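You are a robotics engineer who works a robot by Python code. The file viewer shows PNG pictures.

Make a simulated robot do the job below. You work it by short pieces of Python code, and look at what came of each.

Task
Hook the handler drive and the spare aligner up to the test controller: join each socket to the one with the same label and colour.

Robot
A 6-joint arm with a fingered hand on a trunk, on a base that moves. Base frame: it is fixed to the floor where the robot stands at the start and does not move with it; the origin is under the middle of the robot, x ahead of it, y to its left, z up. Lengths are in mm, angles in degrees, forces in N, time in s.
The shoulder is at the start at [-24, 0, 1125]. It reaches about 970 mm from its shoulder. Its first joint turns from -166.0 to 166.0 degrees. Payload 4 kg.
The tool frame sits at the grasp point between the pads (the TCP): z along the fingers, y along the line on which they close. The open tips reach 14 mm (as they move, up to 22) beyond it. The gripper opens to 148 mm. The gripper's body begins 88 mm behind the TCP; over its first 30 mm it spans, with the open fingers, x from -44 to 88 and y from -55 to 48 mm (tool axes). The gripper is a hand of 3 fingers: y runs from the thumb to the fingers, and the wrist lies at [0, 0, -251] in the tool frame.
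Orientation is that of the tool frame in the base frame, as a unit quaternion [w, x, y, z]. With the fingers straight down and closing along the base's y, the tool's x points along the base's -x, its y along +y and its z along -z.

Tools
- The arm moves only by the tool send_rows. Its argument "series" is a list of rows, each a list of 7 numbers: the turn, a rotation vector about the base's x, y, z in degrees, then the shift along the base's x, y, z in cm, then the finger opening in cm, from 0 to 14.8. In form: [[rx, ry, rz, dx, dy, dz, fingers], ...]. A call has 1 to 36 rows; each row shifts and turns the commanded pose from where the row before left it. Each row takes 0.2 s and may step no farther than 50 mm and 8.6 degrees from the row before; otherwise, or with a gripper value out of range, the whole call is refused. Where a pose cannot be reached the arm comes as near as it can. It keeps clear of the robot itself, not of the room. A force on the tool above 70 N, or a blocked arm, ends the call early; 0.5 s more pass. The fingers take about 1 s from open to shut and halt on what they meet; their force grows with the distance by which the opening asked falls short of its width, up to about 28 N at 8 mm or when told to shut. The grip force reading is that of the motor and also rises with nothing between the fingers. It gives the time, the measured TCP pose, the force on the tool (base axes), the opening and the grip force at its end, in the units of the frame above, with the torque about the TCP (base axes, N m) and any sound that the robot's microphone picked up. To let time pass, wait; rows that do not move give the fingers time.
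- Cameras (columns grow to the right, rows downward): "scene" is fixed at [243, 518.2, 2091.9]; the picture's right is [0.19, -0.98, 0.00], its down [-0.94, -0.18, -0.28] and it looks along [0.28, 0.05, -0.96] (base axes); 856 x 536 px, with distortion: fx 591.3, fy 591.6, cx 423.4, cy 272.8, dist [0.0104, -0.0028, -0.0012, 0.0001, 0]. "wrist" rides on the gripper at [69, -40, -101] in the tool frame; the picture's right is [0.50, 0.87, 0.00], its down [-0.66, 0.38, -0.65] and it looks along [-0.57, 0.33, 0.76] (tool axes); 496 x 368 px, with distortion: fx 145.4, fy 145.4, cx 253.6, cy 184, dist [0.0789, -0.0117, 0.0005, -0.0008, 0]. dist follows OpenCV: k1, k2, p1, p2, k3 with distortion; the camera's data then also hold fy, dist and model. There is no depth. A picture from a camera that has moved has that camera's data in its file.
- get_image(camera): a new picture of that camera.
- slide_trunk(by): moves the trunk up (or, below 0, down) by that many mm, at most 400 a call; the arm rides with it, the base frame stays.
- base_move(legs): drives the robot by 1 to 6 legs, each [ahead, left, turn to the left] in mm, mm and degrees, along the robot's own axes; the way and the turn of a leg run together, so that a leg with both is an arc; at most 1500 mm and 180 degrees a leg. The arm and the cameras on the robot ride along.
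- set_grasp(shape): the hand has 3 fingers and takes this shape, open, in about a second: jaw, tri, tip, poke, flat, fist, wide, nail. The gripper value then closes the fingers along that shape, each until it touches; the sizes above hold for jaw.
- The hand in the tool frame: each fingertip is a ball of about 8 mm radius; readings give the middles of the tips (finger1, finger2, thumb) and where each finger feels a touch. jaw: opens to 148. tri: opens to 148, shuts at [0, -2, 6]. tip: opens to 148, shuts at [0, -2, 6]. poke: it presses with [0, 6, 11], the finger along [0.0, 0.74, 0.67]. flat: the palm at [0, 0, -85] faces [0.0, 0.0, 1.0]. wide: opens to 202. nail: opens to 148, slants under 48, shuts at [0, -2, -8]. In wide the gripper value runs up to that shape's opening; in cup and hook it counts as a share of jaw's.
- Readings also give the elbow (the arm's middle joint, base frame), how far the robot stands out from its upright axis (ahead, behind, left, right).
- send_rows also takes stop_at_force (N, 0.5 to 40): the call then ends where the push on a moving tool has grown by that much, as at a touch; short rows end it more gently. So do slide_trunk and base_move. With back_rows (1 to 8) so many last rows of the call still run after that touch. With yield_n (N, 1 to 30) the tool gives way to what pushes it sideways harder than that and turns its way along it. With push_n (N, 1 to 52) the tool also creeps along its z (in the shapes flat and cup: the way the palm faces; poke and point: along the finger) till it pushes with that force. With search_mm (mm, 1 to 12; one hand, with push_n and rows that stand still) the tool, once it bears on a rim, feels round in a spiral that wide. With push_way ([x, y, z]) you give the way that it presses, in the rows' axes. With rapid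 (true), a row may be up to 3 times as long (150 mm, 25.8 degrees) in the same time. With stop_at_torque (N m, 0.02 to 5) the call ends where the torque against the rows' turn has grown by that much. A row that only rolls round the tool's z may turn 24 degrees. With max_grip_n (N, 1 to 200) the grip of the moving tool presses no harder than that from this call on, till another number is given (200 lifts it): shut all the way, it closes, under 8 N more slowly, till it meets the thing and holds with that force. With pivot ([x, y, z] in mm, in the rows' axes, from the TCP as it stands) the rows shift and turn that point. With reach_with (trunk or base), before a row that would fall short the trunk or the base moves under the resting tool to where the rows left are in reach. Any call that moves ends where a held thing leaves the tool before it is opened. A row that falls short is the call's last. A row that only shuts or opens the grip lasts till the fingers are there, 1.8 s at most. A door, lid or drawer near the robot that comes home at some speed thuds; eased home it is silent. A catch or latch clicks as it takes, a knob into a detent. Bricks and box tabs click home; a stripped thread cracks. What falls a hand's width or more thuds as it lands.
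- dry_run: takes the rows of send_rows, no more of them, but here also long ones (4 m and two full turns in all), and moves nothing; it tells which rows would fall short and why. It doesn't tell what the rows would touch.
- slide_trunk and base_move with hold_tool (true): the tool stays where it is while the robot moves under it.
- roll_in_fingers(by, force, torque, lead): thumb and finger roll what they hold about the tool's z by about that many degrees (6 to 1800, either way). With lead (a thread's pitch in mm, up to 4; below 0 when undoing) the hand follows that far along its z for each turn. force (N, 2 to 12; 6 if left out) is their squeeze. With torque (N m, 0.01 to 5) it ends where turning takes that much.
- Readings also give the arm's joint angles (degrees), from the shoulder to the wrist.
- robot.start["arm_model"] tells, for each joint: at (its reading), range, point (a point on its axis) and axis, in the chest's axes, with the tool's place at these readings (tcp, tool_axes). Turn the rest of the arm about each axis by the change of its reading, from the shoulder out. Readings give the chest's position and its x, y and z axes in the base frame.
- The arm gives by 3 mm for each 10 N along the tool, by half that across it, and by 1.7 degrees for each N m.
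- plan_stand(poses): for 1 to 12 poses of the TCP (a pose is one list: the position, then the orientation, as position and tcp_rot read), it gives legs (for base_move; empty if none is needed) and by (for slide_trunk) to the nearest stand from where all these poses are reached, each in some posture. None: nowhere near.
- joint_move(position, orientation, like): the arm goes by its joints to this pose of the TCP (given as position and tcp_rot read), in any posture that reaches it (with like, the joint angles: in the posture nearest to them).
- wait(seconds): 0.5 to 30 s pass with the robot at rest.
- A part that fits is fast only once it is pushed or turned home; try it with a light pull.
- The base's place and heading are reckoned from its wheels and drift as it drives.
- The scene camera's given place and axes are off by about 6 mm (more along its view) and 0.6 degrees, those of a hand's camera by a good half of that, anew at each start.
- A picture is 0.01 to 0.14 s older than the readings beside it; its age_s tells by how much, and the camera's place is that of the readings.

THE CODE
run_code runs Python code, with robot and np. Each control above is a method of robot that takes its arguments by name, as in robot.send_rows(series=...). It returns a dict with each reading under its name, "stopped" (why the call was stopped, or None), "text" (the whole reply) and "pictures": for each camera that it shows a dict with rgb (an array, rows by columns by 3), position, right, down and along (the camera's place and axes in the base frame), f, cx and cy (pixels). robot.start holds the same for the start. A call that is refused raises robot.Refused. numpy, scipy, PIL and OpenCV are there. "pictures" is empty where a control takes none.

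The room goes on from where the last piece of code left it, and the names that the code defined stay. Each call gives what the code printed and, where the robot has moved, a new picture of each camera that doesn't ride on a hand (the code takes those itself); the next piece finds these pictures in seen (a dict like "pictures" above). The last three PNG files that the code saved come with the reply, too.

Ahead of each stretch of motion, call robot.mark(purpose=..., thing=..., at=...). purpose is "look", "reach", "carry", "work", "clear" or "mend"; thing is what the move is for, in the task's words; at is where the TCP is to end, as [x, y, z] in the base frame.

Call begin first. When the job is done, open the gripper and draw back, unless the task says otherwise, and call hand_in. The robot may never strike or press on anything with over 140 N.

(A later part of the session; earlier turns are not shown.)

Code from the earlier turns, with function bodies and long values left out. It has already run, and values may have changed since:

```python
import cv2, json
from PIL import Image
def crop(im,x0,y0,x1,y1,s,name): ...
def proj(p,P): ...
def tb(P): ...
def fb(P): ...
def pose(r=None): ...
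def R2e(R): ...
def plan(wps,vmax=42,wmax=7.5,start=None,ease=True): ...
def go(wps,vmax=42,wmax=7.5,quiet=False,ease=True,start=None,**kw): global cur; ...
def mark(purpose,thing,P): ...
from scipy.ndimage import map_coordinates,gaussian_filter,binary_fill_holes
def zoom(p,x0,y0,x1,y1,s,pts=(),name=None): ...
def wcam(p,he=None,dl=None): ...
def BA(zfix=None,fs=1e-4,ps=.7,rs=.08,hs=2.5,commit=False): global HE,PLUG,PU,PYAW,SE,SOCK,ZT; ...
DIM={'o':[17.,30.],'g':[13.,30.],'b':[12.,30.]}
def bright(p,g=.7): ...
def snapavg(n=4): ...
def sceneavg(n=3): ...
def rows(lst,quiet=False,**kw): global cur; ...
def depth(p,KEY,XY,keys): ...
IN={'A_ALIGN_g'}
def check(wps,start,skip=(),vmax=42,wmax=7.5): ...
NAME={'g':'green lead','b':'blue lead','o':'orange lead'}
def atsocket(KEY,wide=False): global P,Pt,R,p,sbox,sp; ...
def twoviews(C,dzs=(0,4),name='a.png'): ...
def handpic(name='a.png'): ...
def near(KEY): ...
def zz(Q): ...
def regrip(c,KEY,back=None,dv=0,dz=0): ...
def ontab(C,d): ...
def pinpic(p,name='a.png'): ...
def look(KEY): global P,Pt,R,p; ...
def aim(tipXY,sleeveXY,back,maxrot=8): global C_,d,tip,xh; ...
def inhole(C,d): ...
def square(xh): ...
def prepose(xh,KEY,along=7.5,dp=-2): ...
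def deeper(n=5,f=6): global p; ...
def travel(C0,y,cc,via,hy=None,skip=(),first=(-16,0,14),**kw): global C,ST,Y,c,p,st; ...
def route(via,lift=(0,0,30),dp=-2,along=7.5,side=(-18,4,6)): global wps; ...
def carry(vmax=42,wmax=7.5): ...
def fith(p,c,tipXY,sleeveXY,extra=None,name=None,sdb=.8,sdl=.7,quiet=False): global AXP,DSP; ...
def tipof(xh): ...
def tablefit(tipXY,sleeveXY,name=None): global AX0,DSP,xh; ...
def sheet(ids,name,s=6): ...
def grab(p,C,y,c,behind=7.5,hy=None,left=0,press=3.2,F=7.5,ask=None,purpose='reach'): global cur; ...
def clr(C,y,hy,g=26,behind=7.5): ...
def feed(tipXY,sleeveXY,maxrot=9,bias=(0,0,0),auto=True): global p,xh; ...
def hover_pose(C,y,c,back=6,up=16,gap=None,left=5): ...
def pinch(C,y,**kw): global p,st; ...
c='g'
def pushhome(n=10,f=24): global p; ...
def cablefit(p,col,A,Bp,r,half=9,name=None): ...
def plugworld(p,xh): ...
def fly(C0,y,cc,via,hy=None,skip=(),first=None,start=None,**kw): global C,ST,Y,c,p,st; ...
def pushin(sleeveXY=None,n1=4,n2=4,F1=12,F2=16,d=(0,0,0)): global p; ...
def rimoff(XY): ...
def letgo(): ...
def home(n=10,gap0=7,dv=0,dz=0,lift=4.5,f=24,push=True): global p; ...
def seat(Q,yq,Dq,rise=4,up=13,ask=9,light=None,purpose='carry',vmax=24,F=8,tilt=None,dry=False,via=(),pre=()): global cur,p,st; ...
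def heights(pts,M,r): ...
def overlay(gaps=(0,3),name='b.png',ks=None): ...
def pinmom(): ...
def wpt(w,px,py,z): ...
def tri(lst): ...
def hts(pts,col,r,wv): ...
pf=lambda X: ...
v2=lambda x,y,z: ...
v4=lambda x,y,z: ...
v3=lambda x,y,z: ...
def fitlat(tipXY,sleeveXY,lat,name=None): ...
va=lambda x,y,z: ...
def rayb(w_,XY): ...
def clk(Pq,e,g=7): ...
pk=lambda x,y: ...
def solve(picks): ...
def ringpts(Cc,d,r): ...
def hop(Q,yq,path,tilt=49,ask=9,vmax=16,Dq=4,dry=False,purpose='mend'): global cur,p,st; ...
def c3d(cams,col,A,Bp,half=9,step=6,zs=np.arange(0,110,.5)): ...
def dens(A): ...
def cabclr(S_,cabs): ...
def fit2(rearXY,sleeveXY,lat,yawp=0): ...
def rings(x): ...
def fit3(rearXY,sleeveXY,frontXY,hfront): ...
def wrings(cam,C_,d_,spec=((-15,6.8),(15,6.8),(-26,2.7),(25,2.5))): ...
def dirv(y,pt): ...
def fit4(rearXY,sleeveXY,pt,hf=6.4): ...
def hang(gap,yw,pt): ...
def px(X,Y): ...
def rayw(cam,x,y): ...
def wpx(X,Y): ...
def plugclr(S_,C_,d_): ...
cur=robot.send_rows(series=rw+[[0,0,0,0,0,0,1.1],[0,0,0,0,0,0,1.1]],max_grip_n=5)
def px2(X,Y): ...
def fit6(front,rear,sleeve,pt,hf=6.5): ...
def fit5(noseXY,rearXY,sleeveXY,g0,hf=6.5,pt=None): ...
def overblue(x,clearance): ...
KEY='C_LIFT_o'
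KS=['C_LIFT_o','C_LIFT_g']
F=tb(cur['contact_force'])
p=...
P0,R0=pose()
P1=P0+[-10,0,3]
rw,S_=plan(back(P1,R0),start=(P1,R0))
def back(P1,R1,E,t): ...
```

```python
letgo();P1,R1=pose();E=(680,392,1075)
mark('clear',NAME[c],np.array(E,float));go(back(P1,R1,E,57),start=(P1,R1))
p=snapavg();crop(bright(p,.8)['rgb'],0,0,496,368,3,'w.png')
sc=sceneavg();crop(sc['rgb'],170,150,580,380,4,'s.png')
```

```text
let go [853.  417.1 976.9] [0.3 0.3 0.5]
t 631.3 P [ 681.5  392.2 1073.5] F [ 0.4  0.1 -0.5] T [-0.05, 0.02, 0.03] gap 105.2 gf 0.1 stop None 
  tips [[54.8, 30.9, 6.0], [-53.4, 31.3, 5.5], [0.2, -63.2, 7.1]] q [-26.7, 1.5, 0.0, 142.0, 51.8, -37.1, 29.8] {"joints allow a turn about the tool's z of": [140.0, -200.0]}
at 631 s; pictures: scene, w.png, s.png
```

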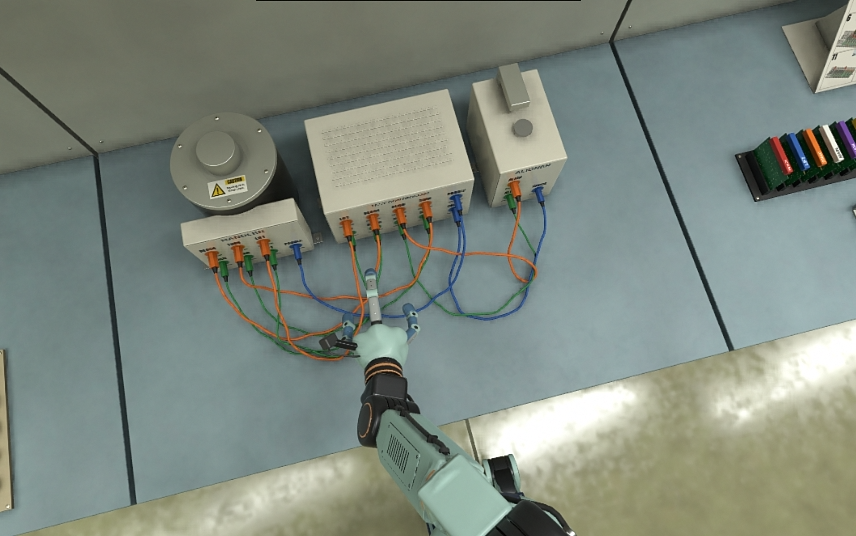

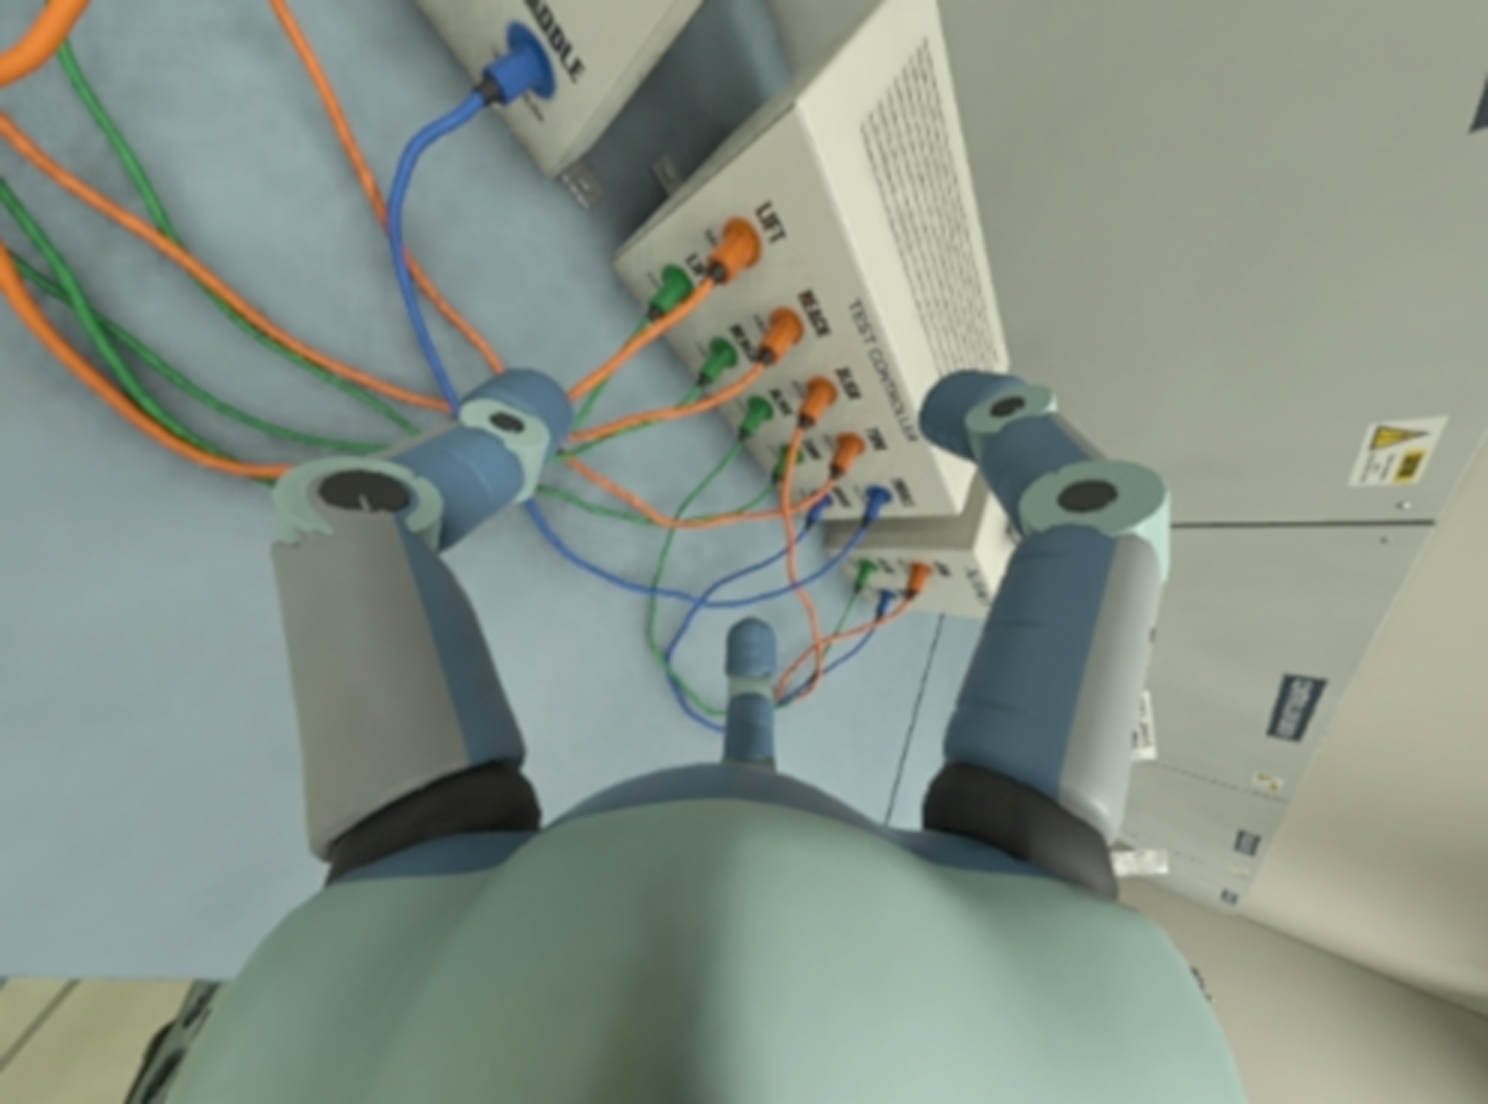

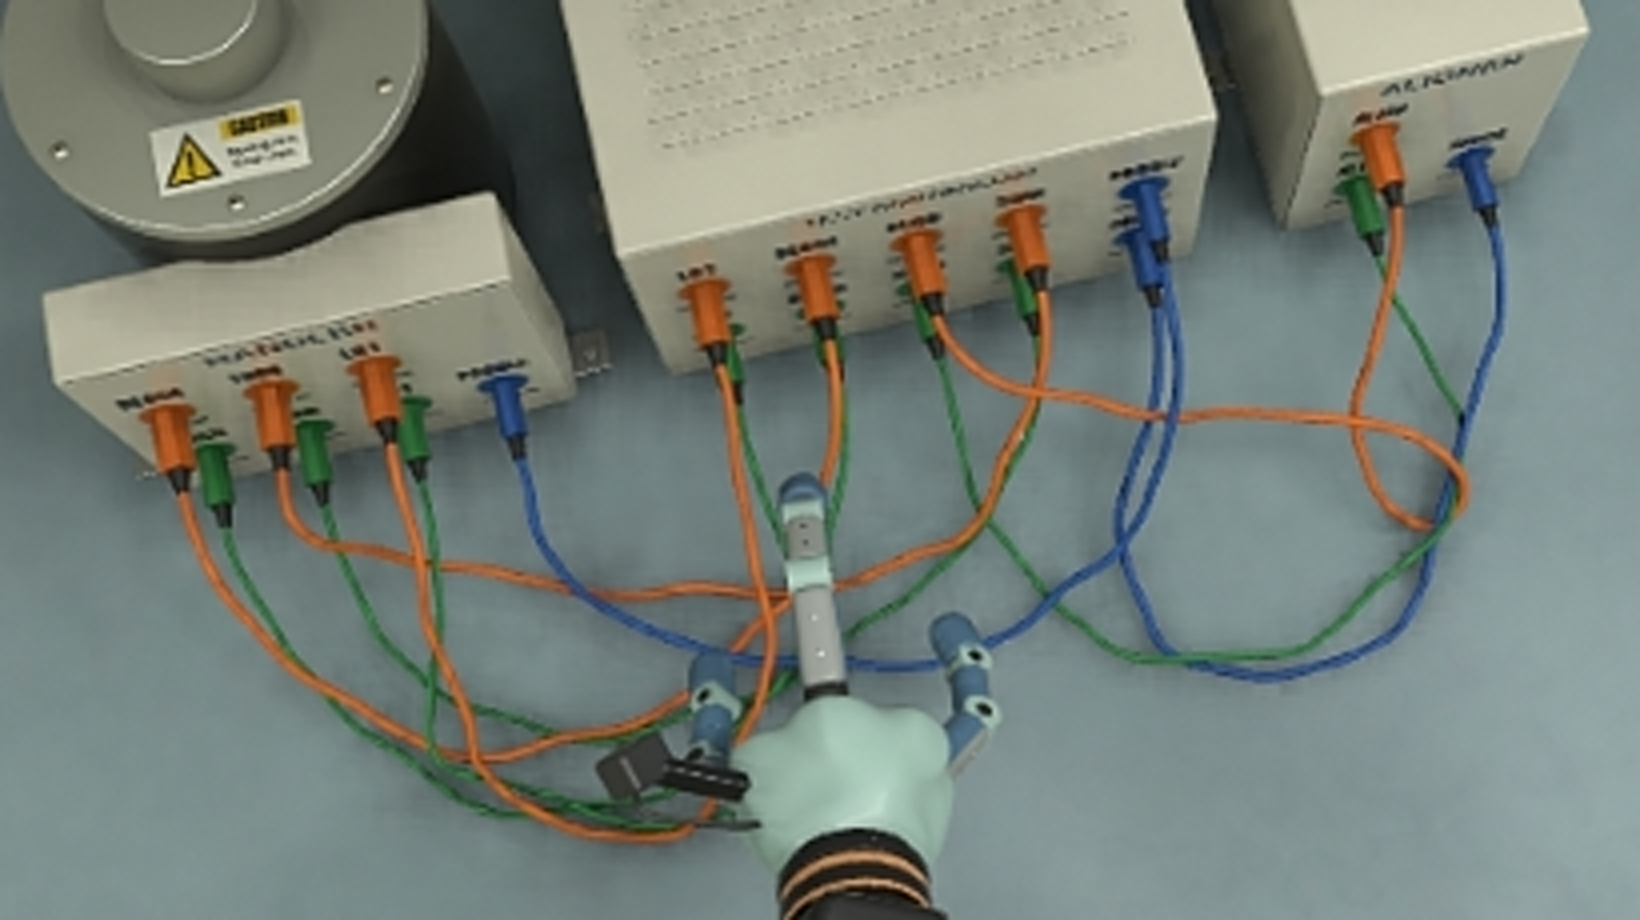

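```python
wc=wcam(p)
def sleevepos(cam,k):
    s=np.arange(22,52,.25);S=SOCK[k];g=cam['rgb'].astype(float);sat=g.max(2)
    v=np.zeros(len(s))
    for dv in(-1,0,1):
        uv=proj(cam,fb(np.c_[S[0]-s,np.full(len(s),S[1]+dv),np.full(len(s),S[2])]));v+=map_coordinates(sat,[uv[:,1],uv[:,0]],order=1)/3
    lo=v.min();w=np.clip(lo+.5*(np.percentile(v,80)-lo)-v,0,None);return round(float(w@s/w.sum()),1),round(float(lo))
for k in sorted(SOCK,key=lambda k:(-SOCK[k][1].round(-1),SOCK[k][2])): print(k,k in IN,sleevepos(sc,k))
s0=robot.start['pictures']['scene']['rgb']
Image.fromarray(np.vstack([s0,sc['rgb'].astype(np.uint8)])).save('s.png')
tiles=[]
for k in sorted(SOCK,key=lambda k:(SOCK[k][2]<930,-SOCK[k][1])):
    S=SOCK[k];cam=wc if k.startswith('C_') else sc
    uv=proj(cam,fb(S-[18,0,0]))[0];x0,y0=int(uv[0])-18,int(uv[1])-18;r=DIM[k[-1]][0]/2
    pts=wrings(cam,S,np.array([1.,0,0]),((-30,r),(-41,2.7)))[::3]
    im=zoom(bright(cam,.75),x0,y0,x0+36,y0+36,8,pts).copy();cv2.putText(im,k,(4,16),0,.55,(255,255,255),2);tiles.append(im)
Image.fromarray(np.vstack([np.hstack(tiles[i:i+5]) for i in range(0,20,5)])).save('b.png')
```

```text
H_REACH_g True (35.2, 46)
H_REACH_o True (36.0, 47)
H_TURN_g True (36.9, 42)
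H_TURN_o True (36.4, 38)
H_LIFT_g True (36.2, 39)
H_LIFT_o True (35.6, 43)
H_PADDLE_b True (36.3, 45)
C_LIFT_g True (45.5, 109)
C_LIFT_o True (35.4, 49)
C_REACH_g True (47.8, 139)
C_REACH_o True (35.4, 46)
C_ALIGN_g True (35.1, 46)
C_ALIGN_o True (35.8, 42)
C_TURN_g True (34.1, 51)
C_TURN_o True (35.3, 51)
C_X_b True (35.3, 47)
C_PADDLE_b True (35.7, 48)
A_ALIGN_g True (35.4, 51)
A_ALIGN_o True (35.3, 52)
A_X_b True (35.2, 43)
at 631 s; pictures: s.png, b.png
```

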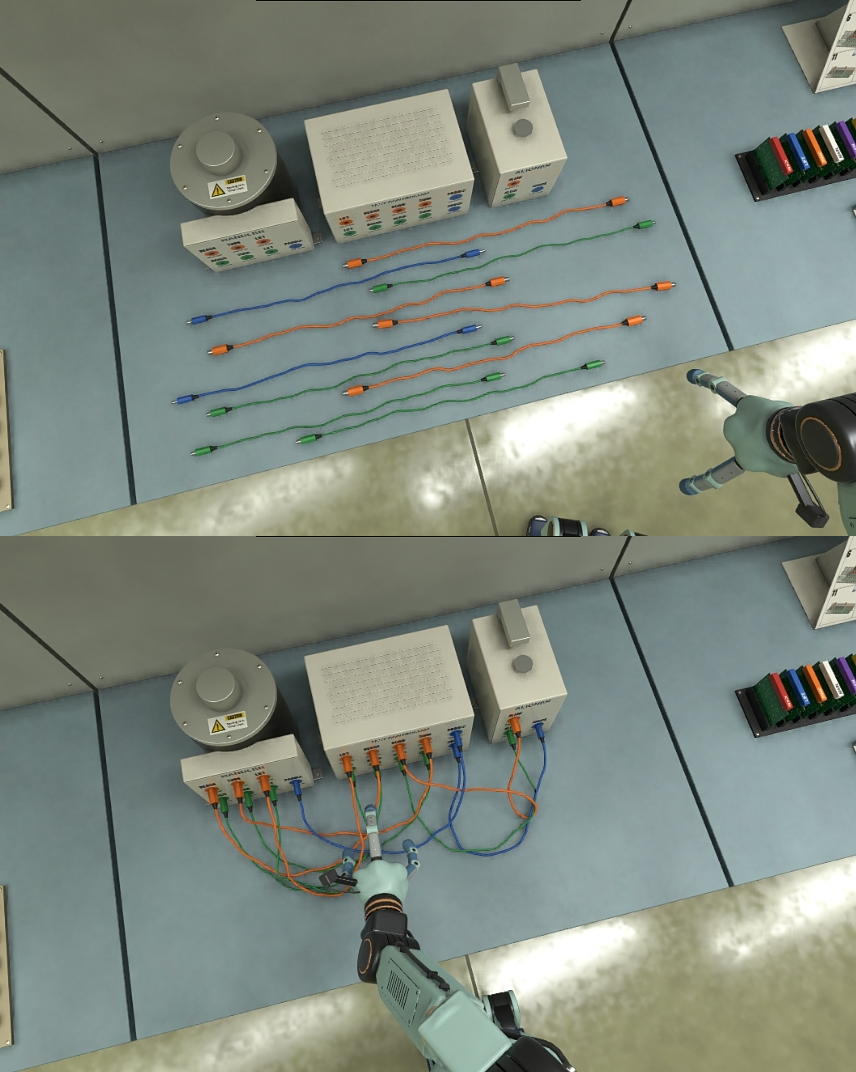

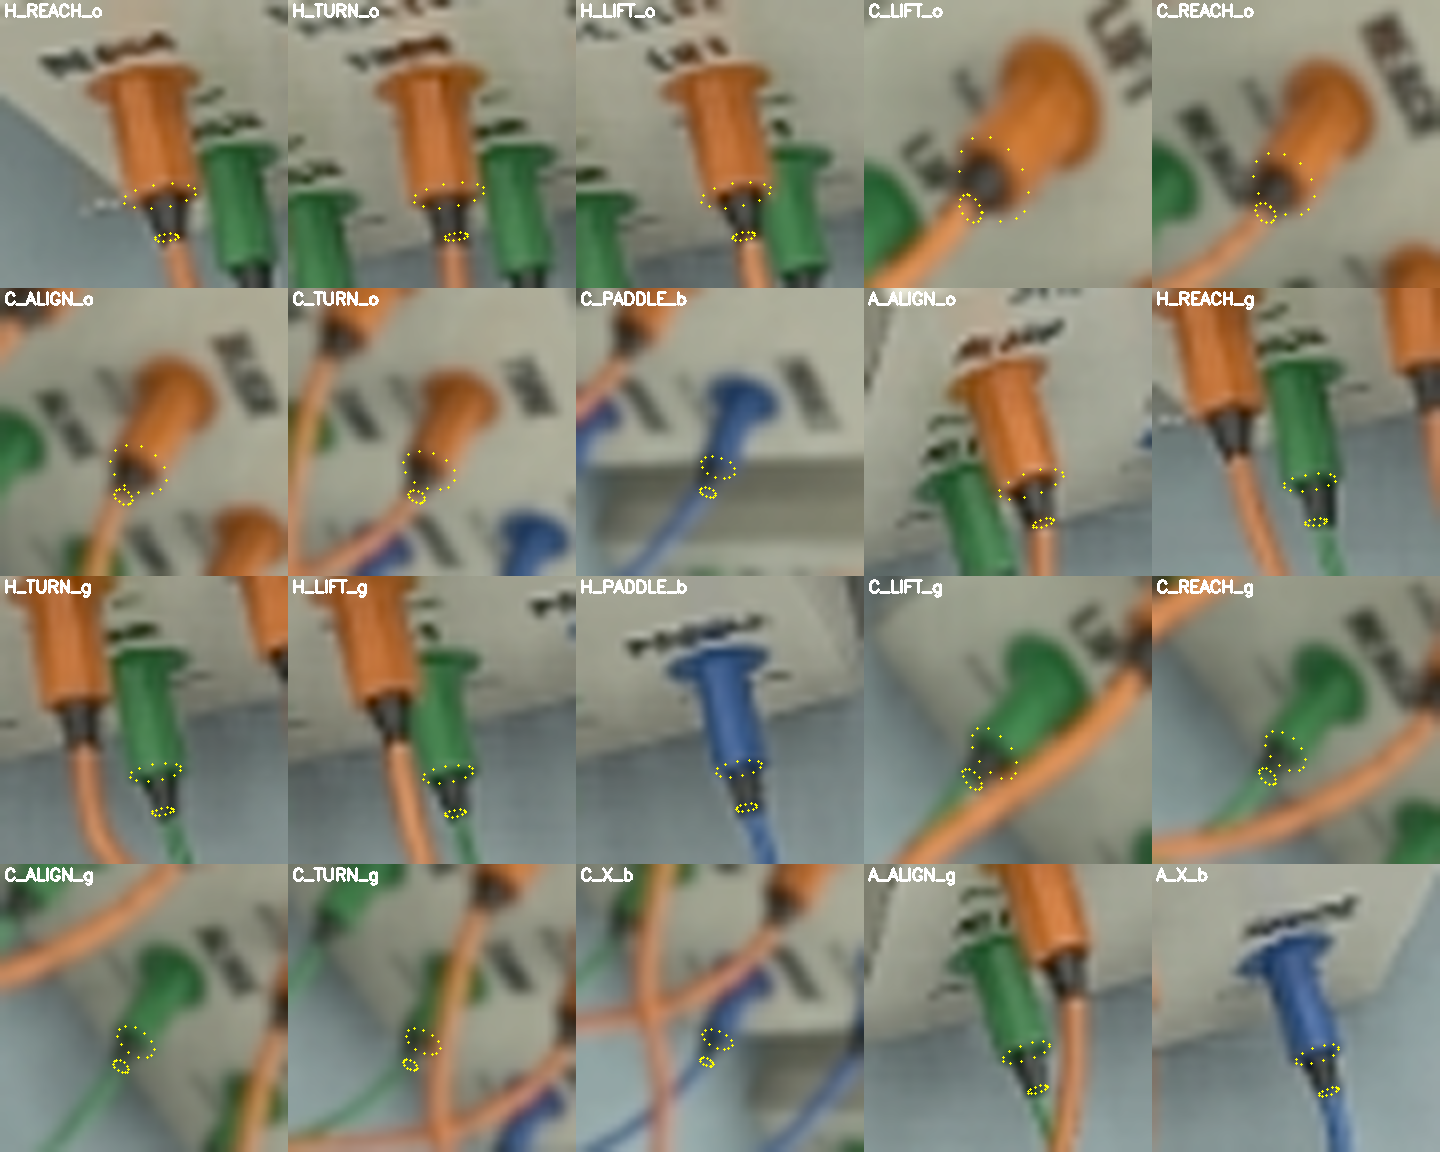

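Request:
hand_in()

```text
Handed in.
```

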